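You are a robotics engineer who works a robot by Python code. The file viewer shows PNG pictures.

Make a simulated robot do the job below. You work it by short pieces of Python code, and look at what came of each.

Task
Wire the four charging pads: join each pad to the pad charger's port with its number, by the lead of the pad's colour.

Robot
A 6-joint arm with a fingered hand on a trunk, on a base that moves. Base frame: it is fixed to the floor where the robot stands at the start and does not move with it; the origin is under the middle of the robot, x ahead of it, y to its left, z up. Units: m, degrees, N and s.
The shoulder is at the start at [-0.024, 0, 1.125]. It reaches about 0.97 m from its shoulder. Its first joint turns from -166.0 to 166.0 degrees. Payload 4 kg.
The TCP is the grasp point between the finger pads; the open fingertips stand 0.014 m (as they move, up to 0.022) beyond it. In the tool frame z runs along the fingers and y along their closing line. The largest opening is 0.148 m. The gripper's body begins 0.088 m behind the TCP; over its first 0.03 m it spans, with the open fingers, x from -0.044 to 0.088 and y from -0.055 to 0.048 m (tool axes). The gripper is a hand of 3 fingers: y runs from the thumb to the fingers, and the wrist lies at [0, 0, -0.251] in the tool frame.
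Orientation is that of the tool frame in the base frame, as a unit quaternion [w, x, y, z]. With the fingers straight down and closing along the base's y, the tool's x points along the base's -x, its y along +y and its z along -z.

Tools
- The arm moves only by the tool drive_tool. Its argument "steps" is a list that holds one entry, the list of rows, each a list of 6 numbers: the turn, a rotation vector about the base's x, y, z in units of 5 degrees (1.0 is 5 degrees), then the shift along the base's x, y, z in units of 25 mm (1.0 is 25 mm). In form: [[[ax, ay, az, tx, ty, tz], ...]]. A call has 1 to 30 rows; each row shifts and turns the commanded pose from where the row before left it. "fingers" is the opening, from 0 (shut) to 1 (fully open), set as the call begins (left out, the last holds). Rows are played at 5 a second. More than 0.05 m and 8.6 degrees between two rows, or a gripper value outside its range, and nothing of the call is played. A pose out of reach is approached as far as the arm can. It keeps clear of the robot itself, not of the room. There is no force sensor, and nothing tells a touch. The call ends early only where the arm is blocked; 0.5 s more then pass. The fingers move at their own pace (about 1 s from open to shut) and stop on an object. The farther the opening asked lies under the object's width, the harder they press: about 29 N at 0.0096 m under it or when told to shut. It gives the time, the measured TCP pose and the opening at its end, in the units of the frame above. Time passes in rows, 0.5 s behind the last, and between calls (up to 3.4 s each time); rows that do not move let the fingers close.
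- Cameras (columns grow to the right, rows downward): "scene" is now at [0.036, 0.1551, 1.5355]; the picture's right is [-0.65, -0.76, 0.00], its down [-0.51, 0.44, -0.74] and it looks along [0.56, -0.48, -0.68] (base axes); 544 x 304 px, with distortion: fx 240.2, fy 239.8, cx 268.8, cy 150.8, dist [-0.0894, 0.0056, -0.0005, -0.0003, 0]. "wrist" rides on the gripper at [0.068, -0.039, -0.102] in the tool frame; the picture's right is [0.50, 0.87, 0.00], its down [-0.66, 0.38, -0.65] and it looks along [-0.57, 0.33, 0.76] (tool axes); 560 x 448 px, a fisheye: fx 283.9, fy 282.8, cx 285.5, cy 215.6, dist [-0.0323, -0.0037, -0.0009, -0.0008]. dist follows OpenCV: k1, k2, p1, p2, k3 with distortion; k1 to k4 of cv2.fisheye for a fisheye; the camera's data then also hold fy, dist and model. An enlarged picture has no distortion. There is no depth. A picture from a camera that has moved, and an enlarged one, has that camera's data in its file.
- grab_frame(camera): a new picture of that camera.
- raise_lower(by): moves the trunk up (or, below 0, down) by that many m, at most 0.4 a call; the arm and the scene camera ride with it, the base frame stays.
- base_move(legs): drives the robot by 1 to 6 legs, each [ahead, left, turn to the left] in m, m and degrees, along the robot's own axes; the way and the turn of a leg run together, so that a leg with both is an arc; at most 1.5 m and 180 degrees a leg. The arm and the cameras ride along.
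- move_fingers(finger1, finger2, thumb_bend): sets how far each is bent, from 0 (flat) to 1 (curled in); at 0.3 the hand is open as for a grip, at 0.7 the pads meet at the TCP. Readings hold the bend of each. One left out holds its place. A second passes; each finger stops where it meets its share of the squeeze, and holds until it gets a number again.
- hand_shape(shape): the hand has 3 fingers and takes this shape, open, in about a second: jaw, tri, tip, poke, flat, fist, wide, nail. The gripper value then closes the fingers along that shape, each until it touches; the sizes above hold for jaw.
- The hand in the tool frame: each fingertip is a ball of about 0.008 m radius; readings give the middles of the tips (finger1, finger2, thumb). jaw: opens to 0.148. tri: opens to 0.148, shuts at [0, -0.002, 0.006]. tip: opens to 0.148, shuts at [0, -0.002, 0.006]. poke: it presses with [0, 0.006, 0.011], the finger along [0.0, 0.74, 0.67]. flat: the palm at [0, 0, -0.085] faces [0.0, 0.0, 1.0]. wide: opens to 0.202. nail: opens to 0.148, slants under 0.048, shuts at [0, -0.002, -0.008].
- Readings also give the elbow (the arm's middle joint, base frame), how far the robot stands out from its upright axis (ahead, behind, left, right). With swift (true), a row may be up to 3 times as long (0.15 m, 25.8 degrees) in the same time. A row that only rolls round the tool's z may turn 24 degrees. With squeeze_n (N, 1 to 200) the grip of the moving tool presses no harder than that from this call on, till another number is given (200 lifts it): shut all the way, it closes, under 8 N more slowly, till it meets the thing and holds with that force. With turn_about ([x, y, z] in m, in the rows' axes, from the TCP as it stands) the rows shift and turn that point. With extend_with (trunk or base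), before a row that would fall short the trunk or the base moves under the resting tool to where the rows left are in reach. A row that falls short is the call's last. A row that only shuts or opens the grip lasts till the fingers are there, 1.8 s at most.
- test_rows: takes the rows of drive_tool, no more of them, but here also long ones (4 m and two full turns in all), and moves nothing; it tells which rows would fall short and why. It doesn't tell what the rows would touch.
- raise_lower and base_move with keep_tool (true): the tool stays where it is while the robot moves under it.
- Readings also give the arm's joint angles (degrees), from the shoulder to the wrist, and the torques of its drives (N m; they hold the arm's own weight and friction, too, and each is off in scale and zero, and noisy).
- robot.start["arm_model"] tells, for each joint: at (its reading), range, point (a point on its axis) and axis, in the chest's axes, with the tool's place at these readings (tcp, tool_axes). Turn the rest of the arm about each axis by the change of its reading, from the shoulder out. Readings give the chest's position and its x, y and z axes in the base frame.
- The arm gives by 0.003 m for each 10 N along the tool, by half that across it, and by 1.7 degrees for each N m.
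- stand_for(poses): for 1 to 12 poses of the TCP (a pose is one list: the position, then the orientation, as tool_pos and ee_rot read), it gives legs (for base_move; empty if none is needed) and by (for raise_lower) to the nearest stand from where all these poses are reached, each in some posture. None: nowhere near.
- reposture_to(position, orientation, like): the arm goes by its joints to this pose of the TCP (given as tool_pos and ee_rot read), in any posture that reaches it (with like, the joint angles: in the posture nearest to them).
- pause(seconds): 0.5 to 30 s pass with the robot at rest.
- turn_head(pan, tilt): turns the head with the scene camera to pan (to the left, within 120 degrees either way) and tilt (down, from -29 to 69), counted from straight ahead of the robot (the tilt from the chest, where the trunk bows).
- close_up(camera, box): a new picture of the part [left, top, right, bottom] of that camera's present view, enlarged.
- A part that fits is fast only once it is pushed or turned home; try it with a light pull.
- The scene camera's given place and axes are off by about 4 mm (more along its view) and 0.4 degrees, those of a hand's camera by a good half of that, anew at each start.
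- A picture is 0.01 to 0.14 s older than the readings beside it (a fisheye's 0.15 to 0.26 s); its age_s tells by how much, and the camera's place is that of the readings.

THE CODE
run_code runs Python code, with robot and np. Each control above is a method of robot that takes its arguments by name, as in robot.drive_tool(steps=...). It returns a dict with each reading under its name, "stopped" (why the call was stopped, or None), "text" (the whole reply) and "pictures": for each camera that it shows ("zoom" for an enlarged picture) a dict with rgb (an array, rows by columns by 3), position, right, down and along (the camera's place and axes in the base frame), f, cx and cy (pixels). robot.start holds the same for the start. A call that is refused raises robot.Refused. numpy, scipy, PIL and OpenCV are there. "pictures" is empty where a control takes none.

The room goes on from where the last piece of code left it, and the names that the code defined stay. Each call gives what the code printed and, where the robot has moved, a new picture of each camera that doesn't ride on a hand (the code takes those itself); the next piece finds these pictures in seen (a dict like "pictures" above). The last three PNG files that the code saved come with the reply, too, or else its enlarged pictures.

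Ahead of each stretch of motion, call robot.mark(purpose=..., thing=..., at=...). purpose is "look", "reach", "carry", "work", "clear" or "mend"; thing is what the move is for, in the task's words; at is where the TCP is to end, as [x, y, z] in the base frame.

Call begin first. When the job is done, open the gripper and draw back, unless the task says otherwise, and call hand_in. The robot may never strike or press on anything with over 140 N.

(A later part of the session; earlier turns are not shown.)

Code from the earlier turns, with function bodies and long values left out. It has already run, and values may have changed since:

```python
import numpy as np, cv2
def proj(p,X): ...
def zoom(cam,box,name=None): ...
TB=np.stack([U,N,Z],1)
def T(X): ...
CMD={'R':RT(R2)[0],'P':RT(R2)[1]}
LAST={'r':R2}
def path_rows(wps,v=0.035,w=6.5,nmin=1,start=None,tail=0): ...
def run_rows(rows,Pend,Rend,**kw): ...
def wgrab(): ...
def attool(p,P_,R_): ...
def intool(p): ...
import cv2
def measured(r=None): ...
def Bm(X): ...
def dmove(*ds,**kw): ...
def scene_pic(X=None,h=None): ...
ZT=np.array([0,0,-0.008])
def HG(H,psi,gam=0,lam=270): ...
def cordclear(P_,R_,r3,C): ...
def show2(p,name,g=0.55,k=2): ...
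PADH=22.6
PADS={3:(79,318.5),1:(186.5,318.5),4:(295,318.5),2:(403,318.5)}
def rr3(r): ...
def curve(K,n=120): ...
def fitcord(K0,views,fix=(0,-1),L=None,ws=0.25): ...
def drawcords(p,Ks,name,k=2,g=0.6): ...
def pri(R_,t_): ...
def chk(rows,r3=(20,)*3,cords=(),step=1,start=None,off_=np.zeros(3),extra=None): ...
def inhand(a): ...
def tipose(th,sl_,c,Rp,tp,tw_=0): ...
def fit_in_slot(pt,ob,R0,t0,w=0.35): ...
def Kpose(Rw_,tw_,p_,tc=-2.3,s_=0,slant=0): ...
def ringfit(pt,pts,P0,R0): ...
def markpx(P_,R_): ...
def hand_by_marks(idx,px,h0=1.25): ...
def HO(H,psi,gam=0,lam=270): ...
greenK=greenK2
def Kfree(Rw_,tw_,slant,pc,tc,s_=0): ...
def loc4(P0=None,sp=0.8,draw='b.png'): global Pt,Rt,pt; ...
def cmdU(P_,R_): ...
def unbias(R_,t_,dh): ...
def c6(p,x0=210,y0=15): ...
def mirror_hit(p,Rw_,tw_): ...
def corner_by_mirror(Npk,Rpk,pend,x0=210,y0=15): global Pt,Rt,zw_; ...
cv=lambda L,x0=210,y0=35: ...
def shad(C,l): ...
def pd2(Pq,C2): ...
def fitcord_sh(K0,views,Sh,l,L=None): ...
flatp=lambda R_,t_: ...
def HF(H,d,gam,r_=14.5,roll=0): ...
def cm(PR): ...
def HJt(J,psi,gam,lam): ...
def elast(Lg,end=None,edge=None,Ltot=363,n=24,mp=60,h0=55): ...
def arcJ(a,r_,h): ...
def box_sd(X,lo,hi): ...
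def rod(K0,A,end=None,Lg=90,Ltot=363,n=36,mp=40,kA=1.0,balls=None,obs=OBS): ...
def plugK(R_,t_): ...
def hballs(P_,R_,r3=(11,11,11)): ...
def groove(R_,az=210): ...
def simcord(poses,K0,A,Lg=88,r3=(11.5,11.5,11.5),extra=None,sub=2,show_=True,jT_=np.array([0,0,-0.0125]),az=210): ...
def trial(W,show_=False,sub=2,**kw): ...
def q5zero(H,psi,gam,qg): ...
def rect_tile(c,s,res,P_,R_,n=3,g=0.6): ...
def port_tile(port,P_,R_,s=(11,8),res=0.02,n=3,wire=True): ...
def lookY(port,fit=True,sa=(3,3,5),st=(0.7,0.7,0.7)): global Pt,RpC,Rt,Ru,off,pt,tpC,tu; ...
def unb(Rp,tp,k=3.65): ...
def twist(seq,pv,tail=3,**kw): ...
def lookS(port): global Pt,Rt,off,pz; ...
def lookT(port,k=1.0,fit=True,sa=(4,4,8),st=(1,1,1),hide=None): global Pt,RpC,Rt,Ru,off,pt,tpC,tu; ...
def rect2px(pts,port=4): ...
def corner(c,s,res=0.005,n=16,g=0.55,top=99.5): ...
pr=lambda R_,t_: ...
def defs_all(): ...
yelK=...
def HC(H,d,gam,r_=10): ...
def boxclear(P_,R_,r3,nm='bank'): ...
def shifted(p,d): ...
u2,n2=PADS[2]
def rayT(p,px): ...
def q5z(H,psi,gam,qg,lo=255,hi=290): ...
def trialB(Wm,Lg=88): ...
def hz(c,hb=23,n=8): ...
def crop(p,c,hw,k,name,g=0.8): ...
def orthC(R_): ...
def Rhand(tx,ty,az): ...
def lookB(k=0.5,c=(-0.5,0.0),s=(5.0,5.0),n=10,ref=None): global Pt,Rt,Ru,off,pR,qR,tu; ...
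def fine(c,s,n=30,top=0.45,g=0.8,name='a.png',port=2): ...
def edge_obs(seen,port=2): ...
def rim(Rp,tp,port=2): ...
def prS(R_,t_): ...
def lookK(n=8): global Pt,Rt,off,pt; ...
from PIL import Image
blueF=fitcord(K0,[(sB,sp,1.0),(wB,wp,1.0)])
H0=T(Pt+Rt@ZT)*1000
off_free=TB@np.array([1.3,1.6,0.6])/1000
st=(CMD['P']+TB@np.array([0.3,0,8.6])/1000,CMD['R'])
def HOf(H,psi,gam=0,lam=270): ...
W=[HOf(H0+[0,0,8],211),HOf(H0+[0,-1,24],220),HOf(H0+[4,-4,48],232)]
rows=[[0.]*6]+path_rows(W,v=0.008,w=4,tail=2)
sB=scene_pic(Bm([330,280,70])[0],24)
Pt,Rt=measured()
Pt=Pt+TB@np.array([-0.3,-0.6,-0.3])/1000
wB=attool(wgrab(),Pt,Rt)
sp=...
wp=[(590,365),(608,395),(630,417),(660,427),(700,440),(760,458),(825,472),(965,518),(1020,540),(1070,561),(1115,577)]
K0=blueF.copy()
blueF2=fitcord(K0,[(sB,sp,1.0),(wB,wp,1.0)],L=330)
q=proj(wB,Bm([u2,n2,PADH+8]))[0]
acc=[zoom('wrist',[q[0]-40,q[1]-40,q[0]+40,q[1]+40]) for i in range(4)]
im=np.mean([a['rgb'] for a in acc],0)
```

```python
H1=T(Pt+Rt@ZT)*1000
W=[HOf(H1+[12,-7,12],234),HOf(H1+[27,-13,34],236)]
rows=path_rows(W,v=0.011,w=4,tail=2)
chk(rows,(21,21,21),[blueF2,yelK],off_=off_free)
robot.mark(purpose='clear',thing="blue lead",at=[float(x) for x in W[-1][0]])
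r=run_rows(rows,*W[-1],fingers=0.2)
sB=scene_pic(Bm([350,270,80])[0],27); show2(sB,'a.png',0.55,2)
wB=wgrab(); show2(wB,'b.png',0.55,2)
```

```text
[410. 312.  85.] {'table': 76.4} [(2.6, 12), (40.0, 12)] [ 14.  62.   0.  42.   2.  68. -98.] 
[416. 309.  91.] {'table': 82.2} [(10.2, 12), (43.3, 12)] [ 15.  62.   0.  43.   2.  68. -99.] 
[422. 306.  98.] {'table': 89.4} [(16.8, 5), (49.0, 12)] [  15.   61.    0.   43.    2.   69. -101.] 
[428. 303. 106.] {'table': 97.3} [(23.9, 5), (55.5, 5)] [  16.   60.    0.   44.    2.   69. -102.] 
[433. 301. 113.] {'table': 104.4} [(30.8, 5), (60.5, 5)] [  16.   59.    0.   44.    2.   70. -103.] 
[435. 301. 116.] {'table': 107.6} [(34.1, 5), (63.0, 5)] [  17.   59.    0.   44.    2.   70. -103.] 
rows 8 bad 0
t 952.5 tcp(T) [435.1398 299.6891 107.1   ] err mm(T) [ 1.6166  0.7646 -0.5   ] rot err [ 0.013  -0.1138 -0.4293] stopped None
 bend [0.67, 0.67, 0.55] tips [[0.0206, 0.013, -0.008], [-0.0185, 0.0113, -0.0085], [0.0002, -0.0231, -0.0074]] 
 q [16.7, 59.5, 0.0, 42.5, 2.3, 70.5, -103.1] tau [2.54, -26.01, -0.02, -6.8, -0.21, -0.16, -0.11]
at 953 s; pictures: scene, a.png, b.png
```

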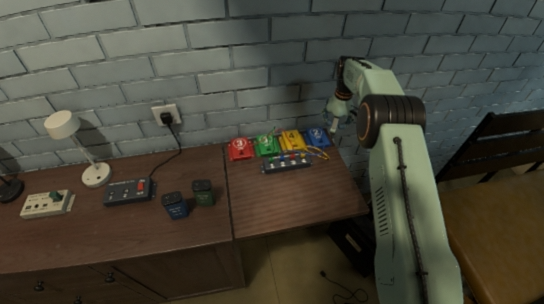

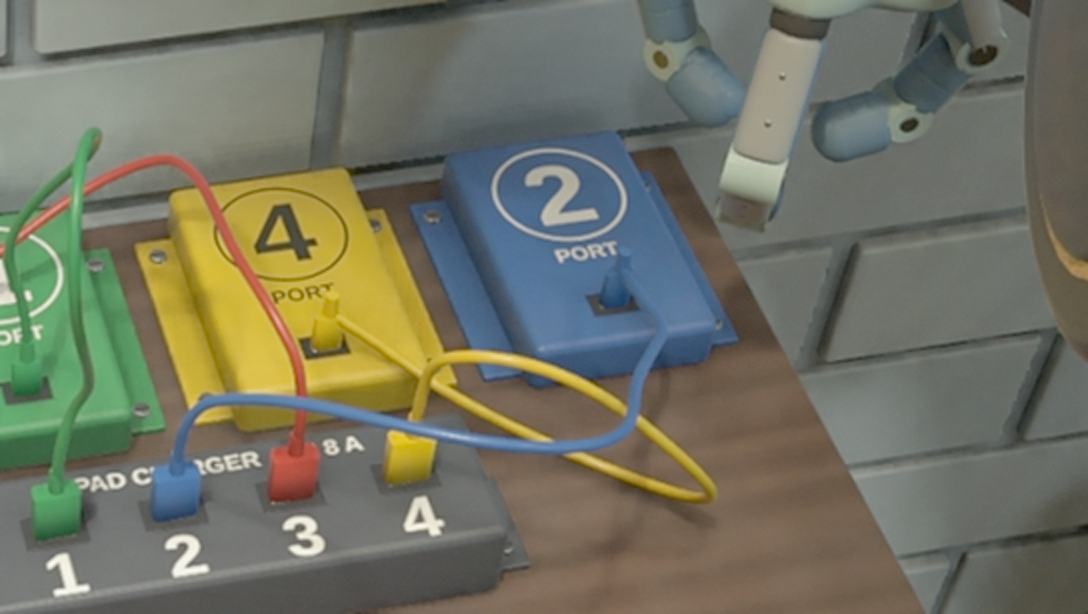

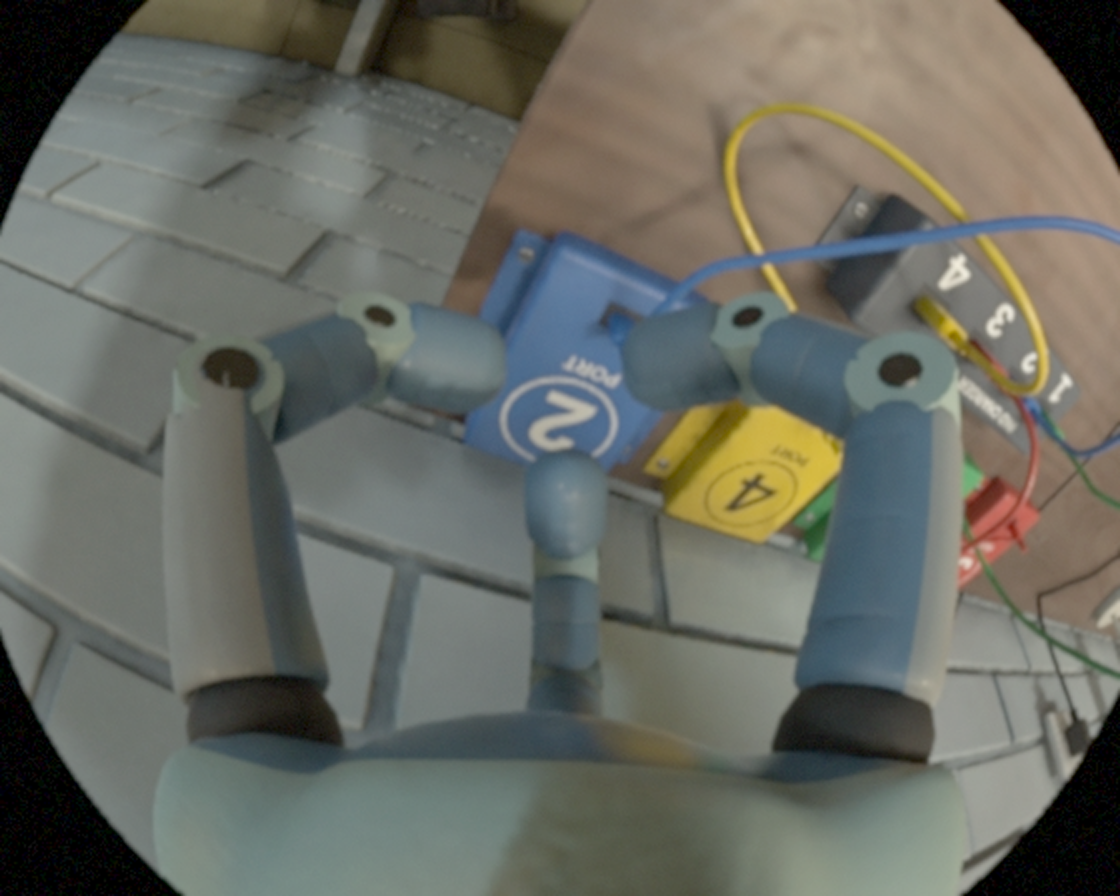

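```python
Pt,Rt=measured(); Pt=Pt+TB@np.array([-0.3,0,0])/1000
wB=attool(wgrab(),Pt,Rt)
sp=[(178,460),(183,430),(200,405),(230,398),(280,402),(340,412),(400,425),(460,437),(520,446),(575,446),(615,436),(633,415),(638,380),(655,345),(662,322),(650,298),(635,278)]
wp=[(665,305),(690,280),(720,266),(780,256),(840,249),(900,240),(960,231),(1020,224),(1070,224),(1110,232),(1085,450),(1060,440),(1045,420)]
K0=np.array([[219.5,246.3,64],[228,237,103],[260,215,122],[295,195,125],[335,185,122],[372,205,112],[392,245,95],[402,285,70],[403.2,318.85,42]])
blueF3=fitcord(K0,[(sB,sp,1.0),(wB,wp,1.0)],L=331)
print(blueF3.round(0),cordclear(Pt,Rt,rr3(LAST['r']),curve(blueF3)))
drawcords(sB,[blueF3],'a.png'); drawcords(wB,[blueF3],'b.png')
H2=T(Pt+Rt@ZT)*1000; print(H2, T(np.array(sB['position']))*1000)
W=[HOf(H2+[5,-8,75],236),HOf([440,220,240],236),HOf([420,110,260],236)]
rows=path_rows(W,v=0.03,w=5,tail=2)
chk(rows,(45,45,45),[blueF3,yelK,greenK],off_=off_free)
s0=scene_pic(); print(proj(s0,Bm([[420,110,260],[340,110,260],[403,319,22],[300,246,34]])))
```

```text
len 333.0 cost 20.1
[[220. 246.  64.]
 [235. 236.  98.]
 [268. 214. 105.]
 [300. 189. 114.]
 [335. 184. 111.]
 [359. 213.  93.]
 [379. 245.  72.]
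 [399. 275.  54.]
 [403. 319.  42.]] (50.3, 5)
[434.8239 299.6873 115.1   ] [  49.8089 -303.919   726.9   ]
[436. 299. 128.] {'table': 119.0} [(51.2, 5), (52.5, 5), (183.3, 12)] [  17.   58.    0.   44.    2.   71. -104.] 
[437. 296. 153.] {'table': 144.1} [(72.2, 5), (71.2, 5), (184.5, 12)] [  17.   56.    0.   44.    2.   73. -104.] 
[439. 291. 180.] {'table': 171.3} [(94.6, 5), (93.3, 5), (188.9, 12)] [  18.   53.    0.   45.    2.   75. -104.] 
[440. 275. 201.] {'table': 192.6} [(109.6, 5), (111.4, 5), (196.2, 12)] [  18.   48.    0.   51.    2.   74. -105.] 
[440. 252. 218.] {'table': 209.3} [(121.1, 5), (126.6, 0), (205.7, 12)] [  19.   43.    0.   59.    3.   71. -106.] 
[439. 228. 233.] {'table': 224.7} [(134.2, 0), (143.2, 0), (207.9, 24)] [  20.   38.    0.   66.    3.   69. -106.] 
[437. 201. 243.] {'table': 234.5} [(142.9, 0), (150.3, 19), (207.6, 24)] [  20.   33.    0.   73.    3.   67. -107.] 
[432. 174. 248.] {'table': 239.8} [(148.4, 19), (152.2, 19), (206.0, 31)] [  21.   28.    0.   81.    3.   64. -108.] 
[426. 146. 254.] {'table': 244.9} [(148.6, 19), (157.9, 24), (206.3, 31)] [  21.   24.    0.   88.    3.   62. -109.] 
[422. 121. 258.] {'table': 249.4} [(152.4, 19), (165.1, 24), (208.6, 31)] [  22.   20.    0.   93.    3.   60. -110.] 
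[420. 110. 260.] {'table': 251.4} [(155.1, 24), (169.5, 24), (210.2, 31)] [  22.   18.    0.   96.    3.   59. -110.] 
rows 13 bad 0
[[365.3839 133.9306]
 [339.505  138.0961]
 [320.6264 141.5021]
 [302.3998 156.8944]]
at 953 s; pictures: a.png, b.png
```

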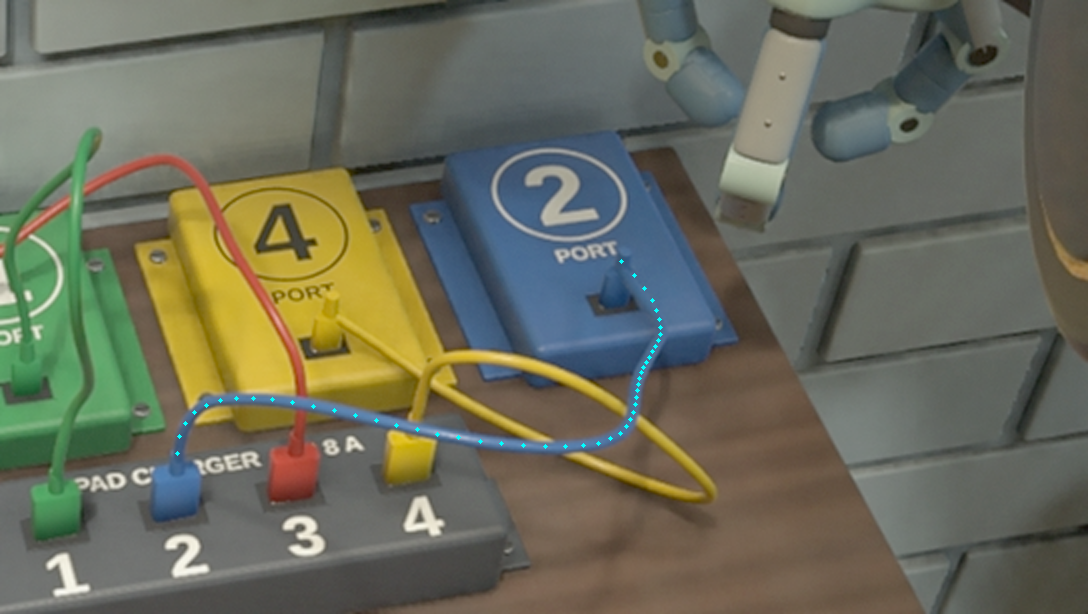

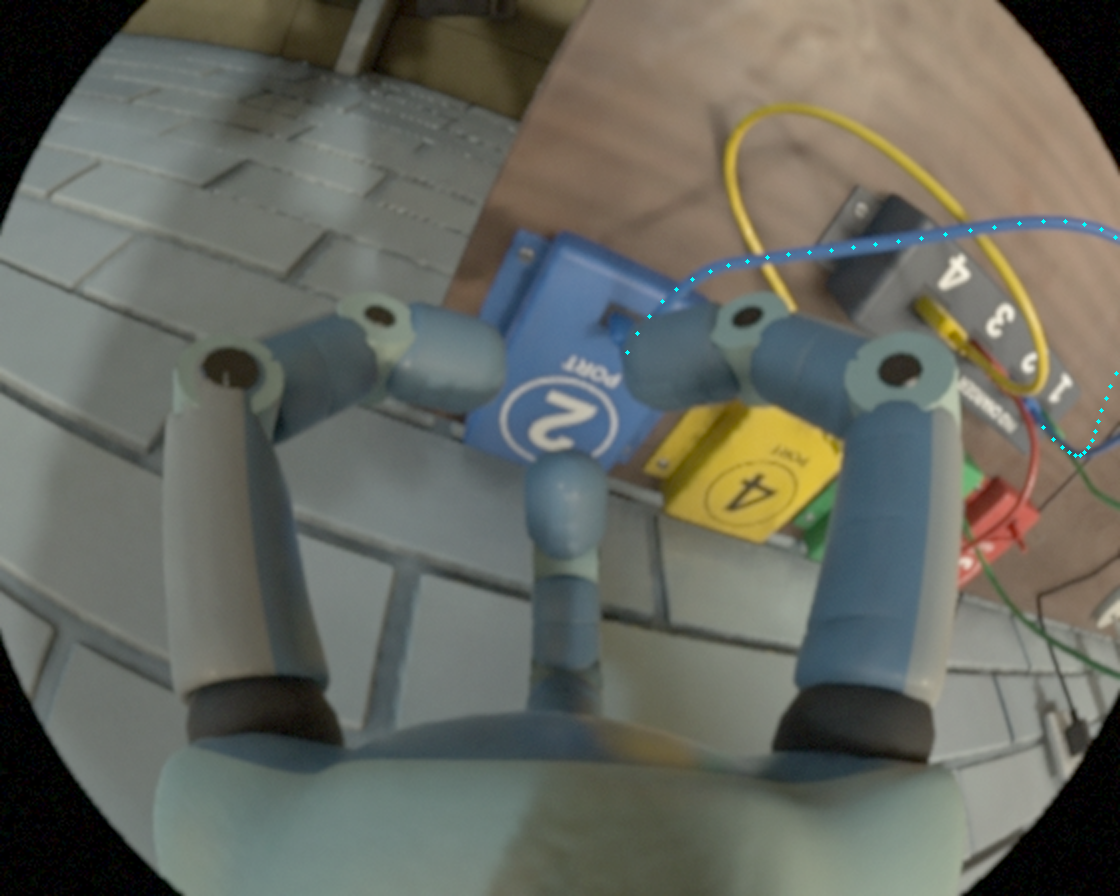

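```python
W=[HOf(H2+[4,-15,60],236),HOf([432,220,220],238),HOf([410,120,240],240)]
rows=path_rows(W,v=0.03,w=5,tail=3)
print(robot.test_rows(steps=[rows])['text'][:300])
robot.mark(purpose='clear',thing="the wired charging pads and pad charger",at=[float(x) for x in W[-1][0]])
r=run_rows(rows,*W[-1],fingers=1.0)
sB=scene_pic(Bm([245,280,60])[0],54); show2(sB,'a.png',0.6,2)
wB=wgrab(); show2(wB,'b.png',0.6,2)
```

```text
every row is in reach
fingertips at the last pose, as now bent (base frame): [[0.554, -0.498, 1.039], [0.591, -0.51, 1.039], [0.562, -0.537, 1.039]]
t 955.2 tcp(T) [411.3634 119.5671 231.8   ] err mm(T) [2.6634 1.1671 0.4   ] rot err [ 0.1133  0.0169 -0.2485] stopped None
 bend [0.3, 0.3, 0.3] tips [[0.0708, 0.0414, 0.0055], [-0.0711, 0.0407, 0.0061], [0.0001, -0.0812, 0.006]] 
 q [20.6, 20.6, 0.0, 95.2, 3.2, 57.2, -112.0] tau [2.19, -17.47, 0.2, -6.44, -0.12, -0.19, -0.1]
at 955 s; pictures: scene, a.png, b.png
```

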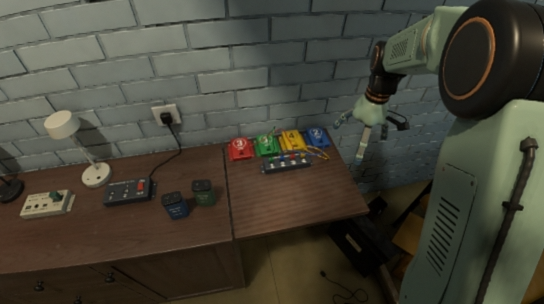

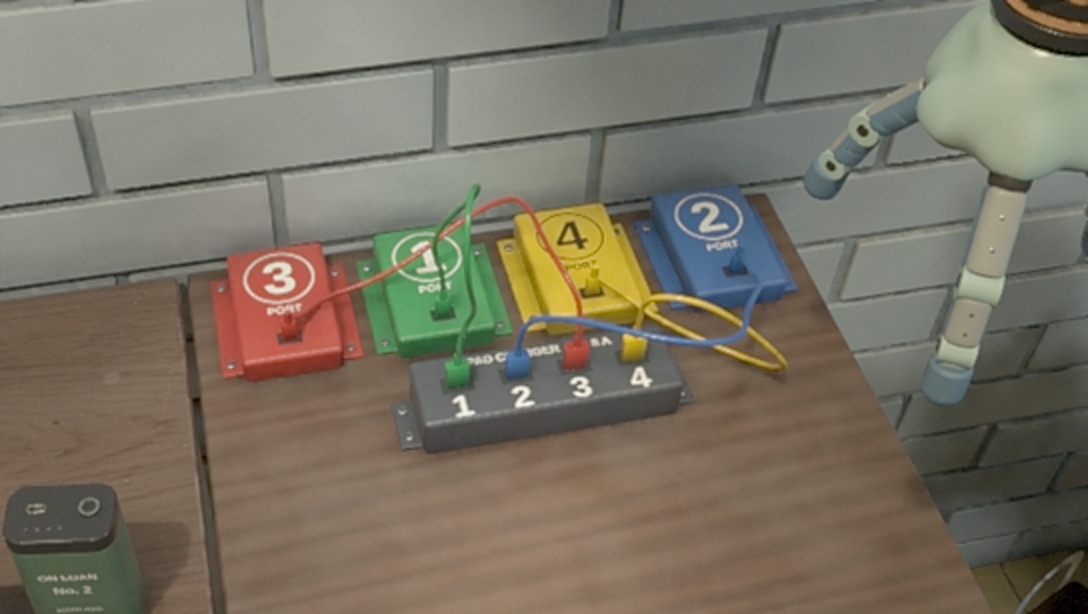

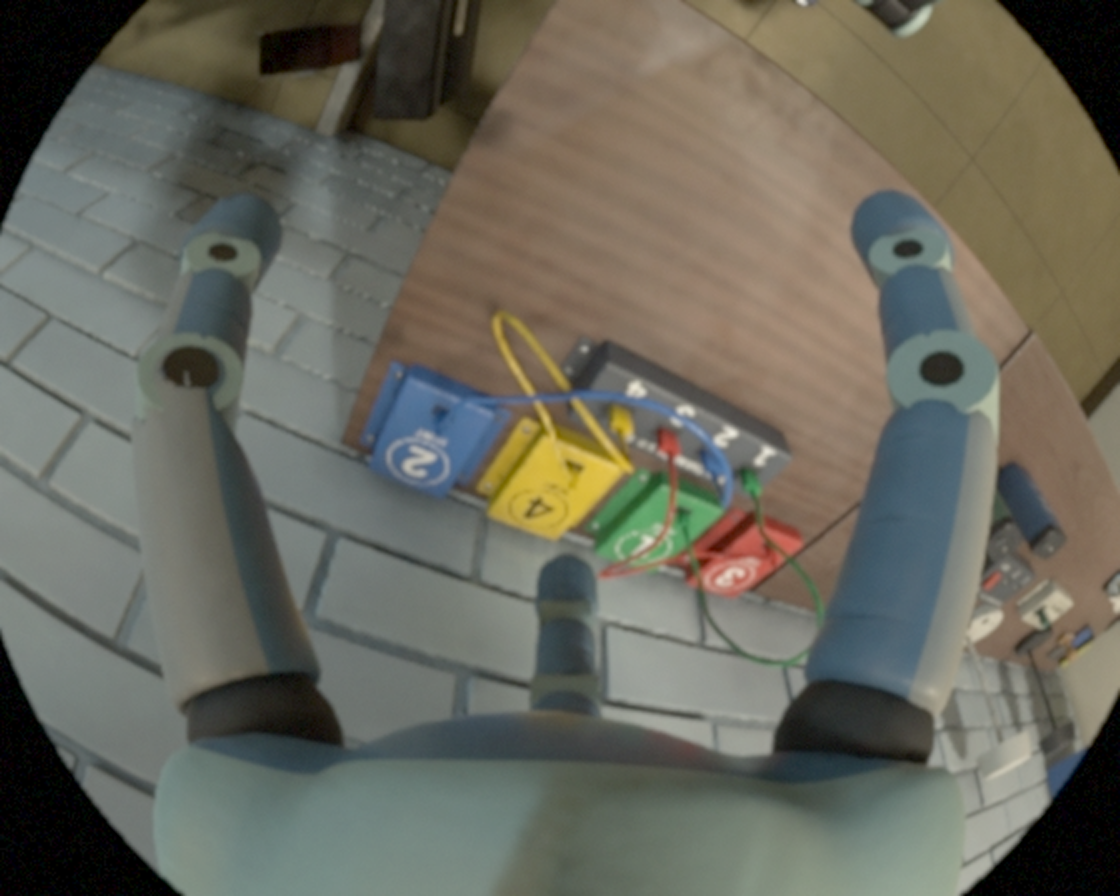

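```python
Pt,Rt=measured()
wB=attool(wgrab(),Pt,Rt)
def tile(cam,X,h,ref=None,rot=False):
    if cam=='wrist':
        q=proj(wB,Bm(X))[0]; acc=[zoom('wrist',[q[0]-h,q[1]-h,q[0]+h,q[1]+h])['rgb'] for i in range(4)]
    else:
        q=proj(scene_pic(),Bm(X))[0]; acc=[zoom('scene',[q[0]-h,q[1]-h,q[0]+h,q[1]+h])['rgb'] for i in range(4)]
    im=np.mean(acc,0); H_,W_=im.shape[:2]; s=min(H_,W_); im=im[(H_-s)//2:(H_+s)//2,(W_-s)//2:(W_+s)//2]
    im=(255*(im/255.)**0.55).astype(np.uint8)
    if rot: im=im[::-1,::-1]
    return cv2.resize(im,(380,380),interpolation=cv2.INTER_CUBIC)
pads=[[PADS[k][0],PADS[k][1],PADH+8] for k in (3,1,4,2)]
ports=[[179.5+40*i,246.3,34+8] for i in range(4)]
Image.fromarray(np.vstack([np.hstack([tile('wrist',X,11,rot=True) for X in pads]),np.hstack([tile('wrist',X,14,rot=True) for X in ports])])).save('a.png')
Image.fromarray(np.vstack([np.hstack([tile('scene',X,7) for X in pads]),np.hstack([tile('scene',X,7) for X in ports])])).save('b.png')
s0=robot.start['pictures']['scene']['rgb']; s1=robot.grab_frame(camera='scene')['pictures']['scene']['rgb']
Image.fromarray(cv2.resize(np.vstack([s0,s1]),None,fx=2,fy=2,interpolation=cv2.INTER_CUBIC)).save('c.png')
```

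```text
at 955 s; pictures: a.png, b.png, c.png
```

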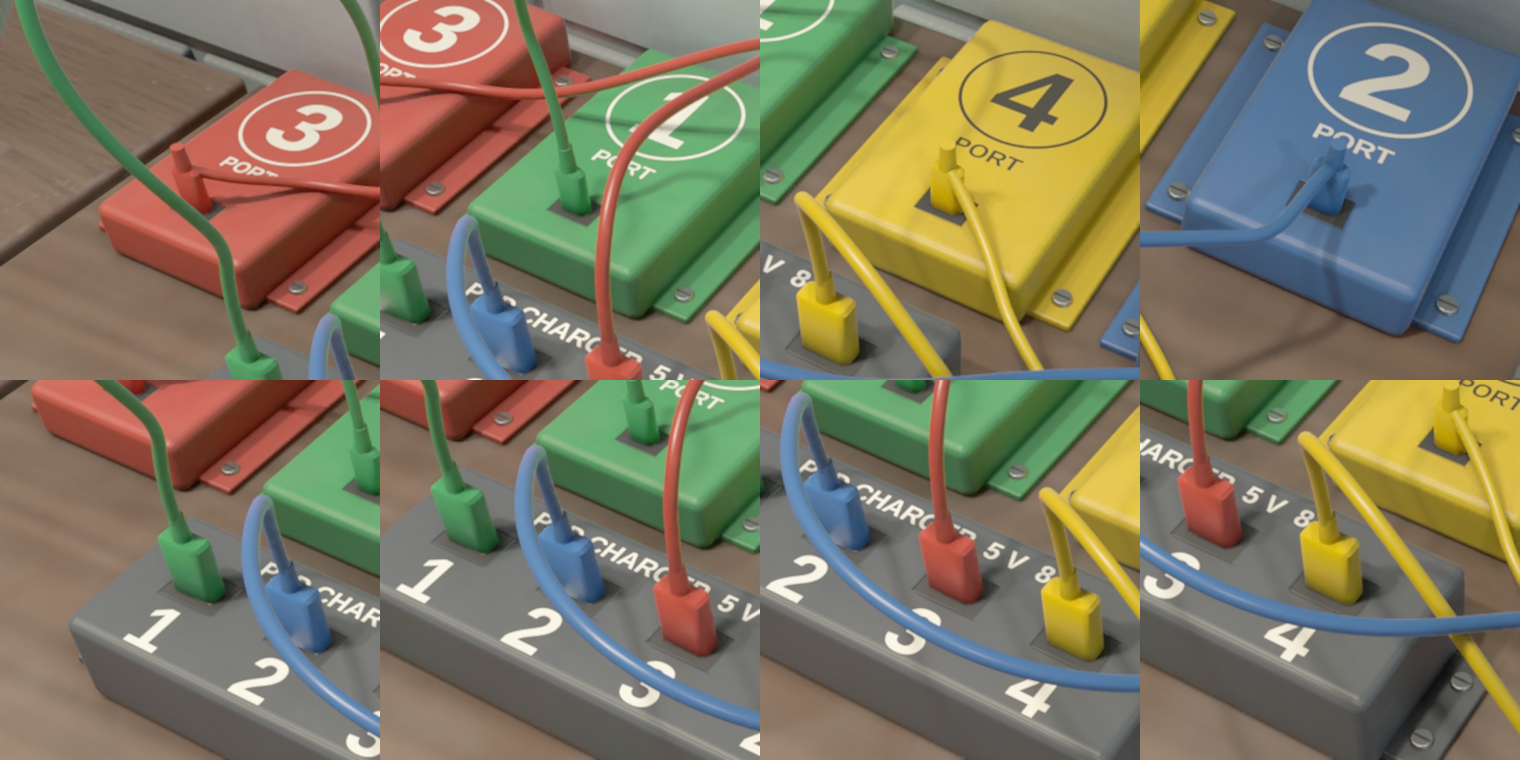

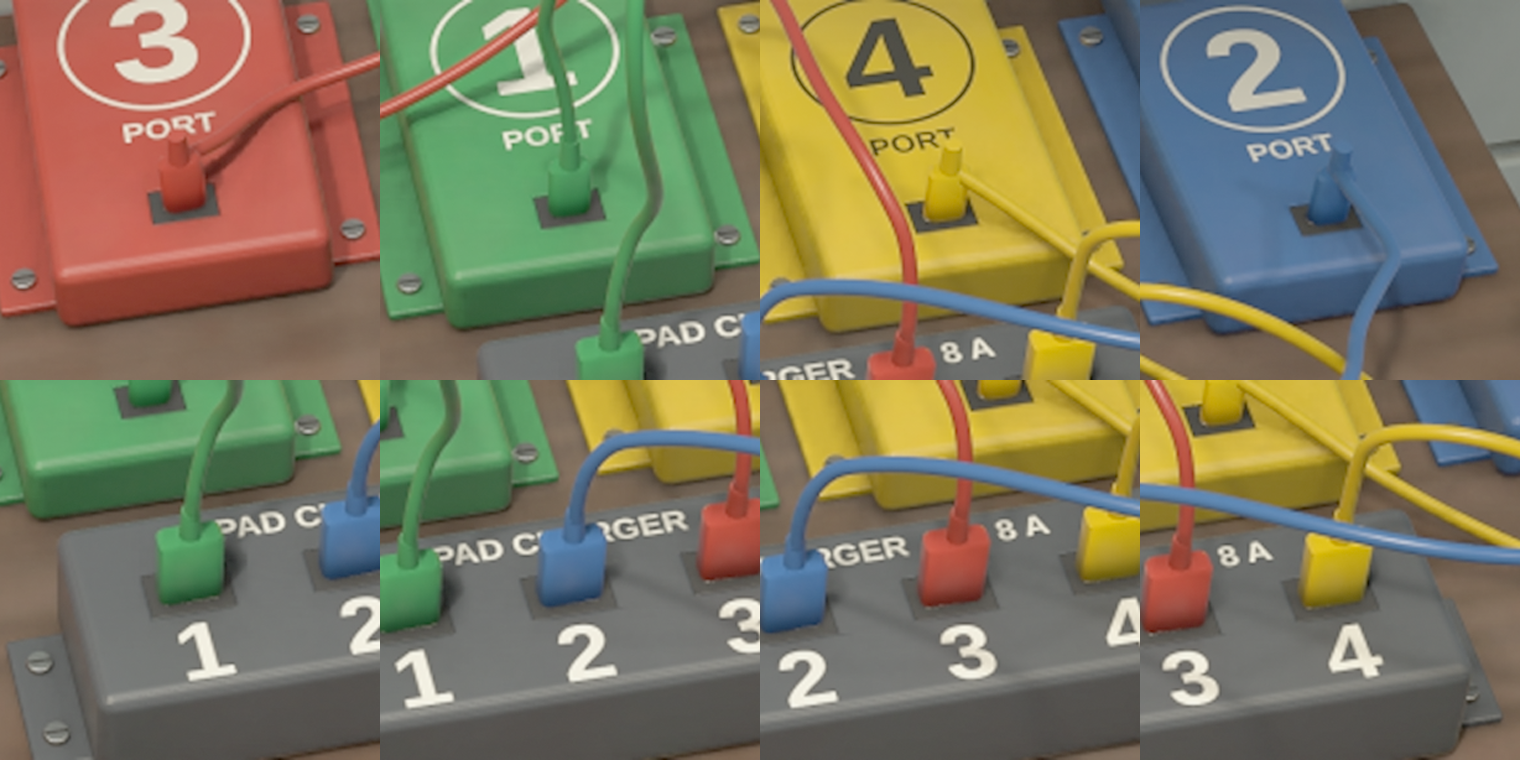

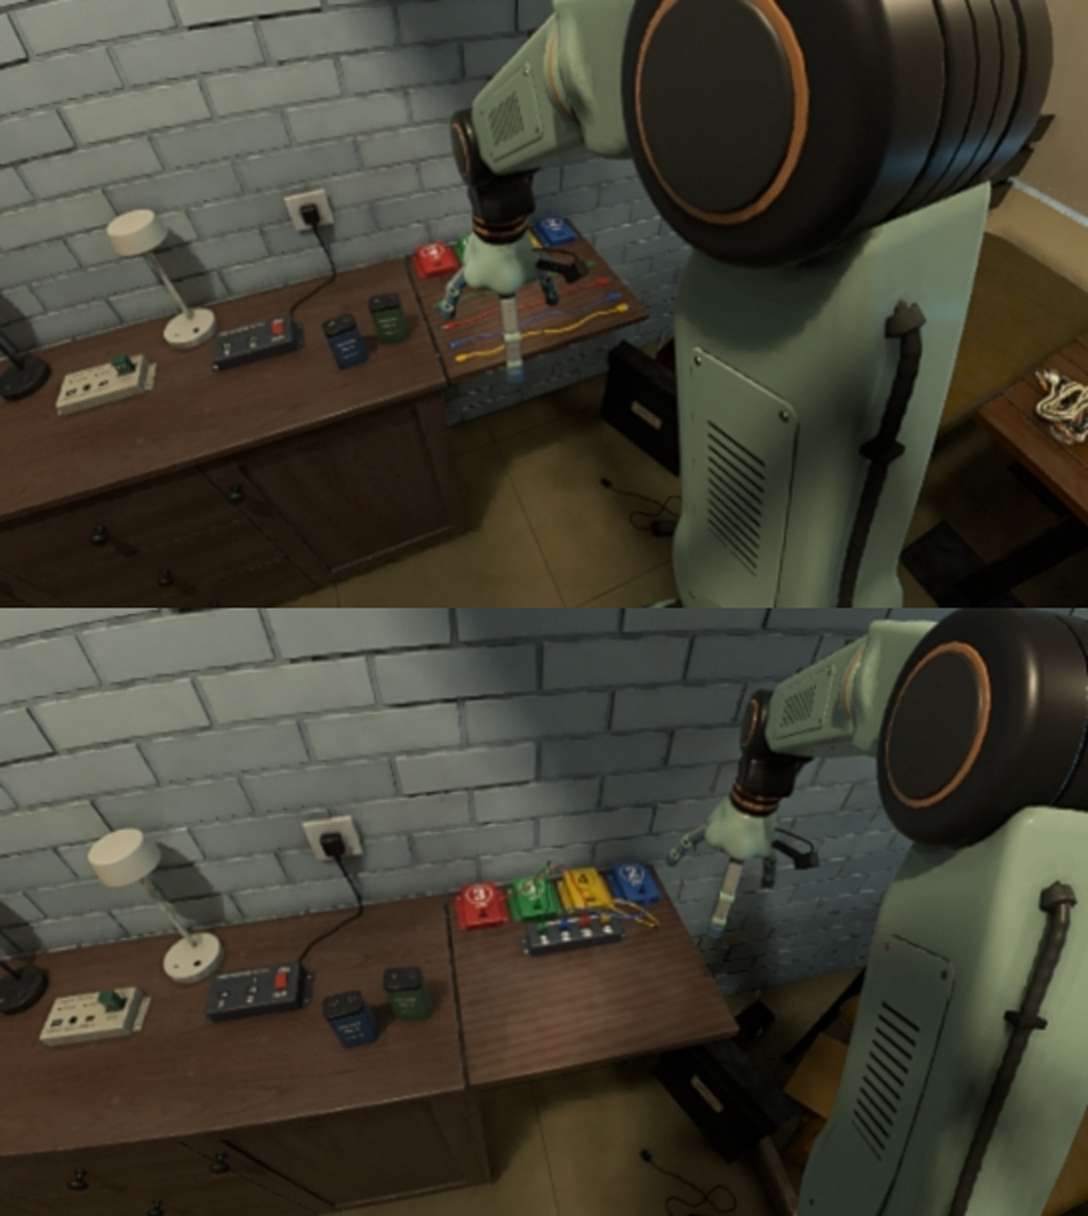

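```python
def tile2(X,half=17):
    q=proj(wB,Bm(X))[0]; acc=[zoom('wrist',[q[0]-11,q[1]-11,q[0]+11,q[1]+11]) for i in range(6)]
    p=attool(intool(acc[0]),Pt,Rt) if False else acc[0]
    im=np.mean([a['rgb'] for a in acc],0)
    c=proj(p,Bm(X))[0]; d=np.linalg.norm(Bm(X)[0]-np.array(p['position']))*1000; hp=half*p['f']/d
    M=np.array([[-2*hp/380,0,c[0]+hp],[0,-2*hp/380,c[1]+hp]])
    t=cv2.warpAffine((255*(im/255.)**0.55).astype(np.uint8),M,(380,380),flags=cv2.INTER_CUBIC|cv2.WARP_INVERSE_MAP)
    return t
Image.fromarray(np.vstack([np.hstack([tile2(X,20) for X in pads]),np.hstack([tile2(X,22) for X in ports])])).save('a.png')
```

```text
at 955 s; pictures: a.png
```

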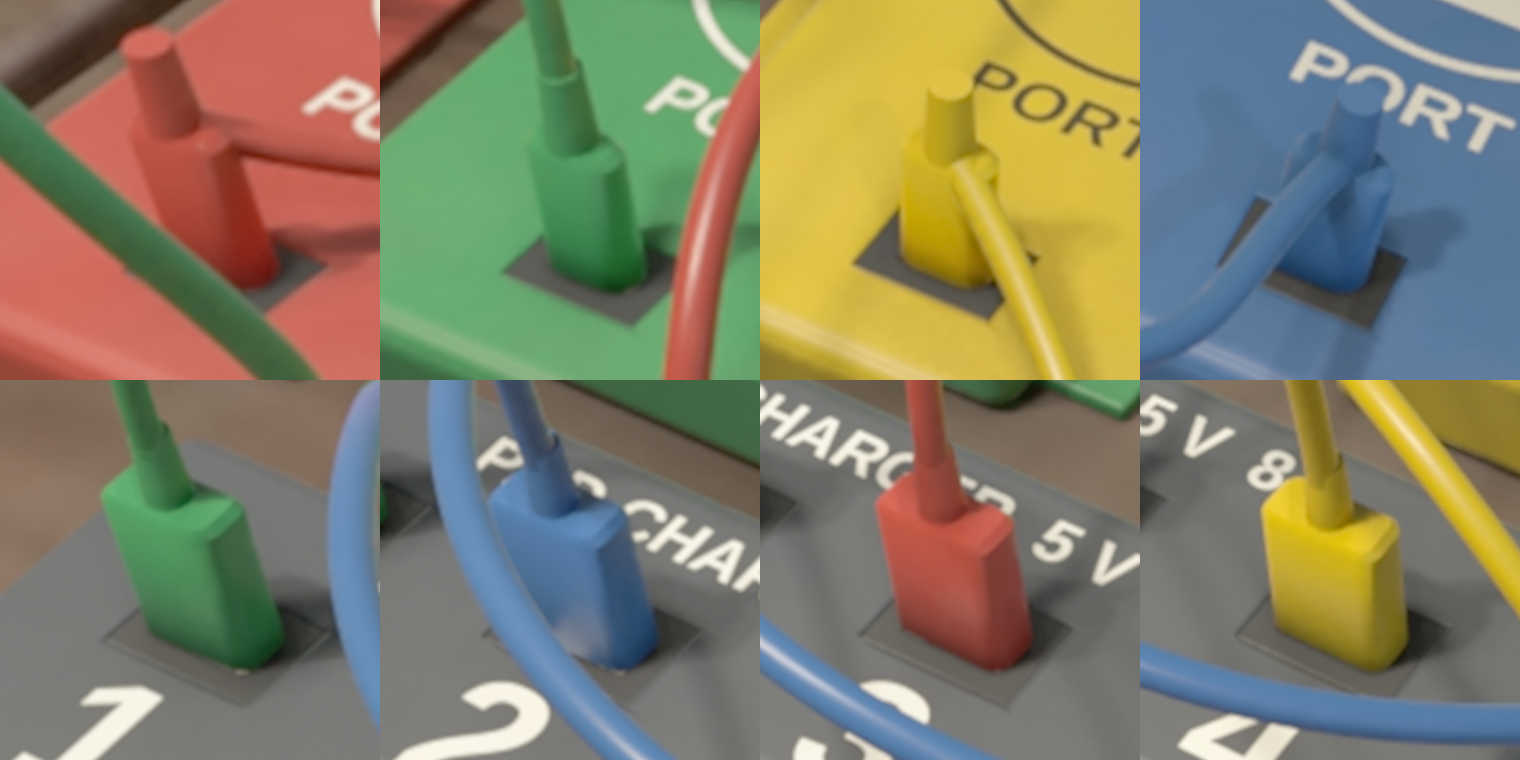

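Request:
hand_in()

```text
Handed in.
```

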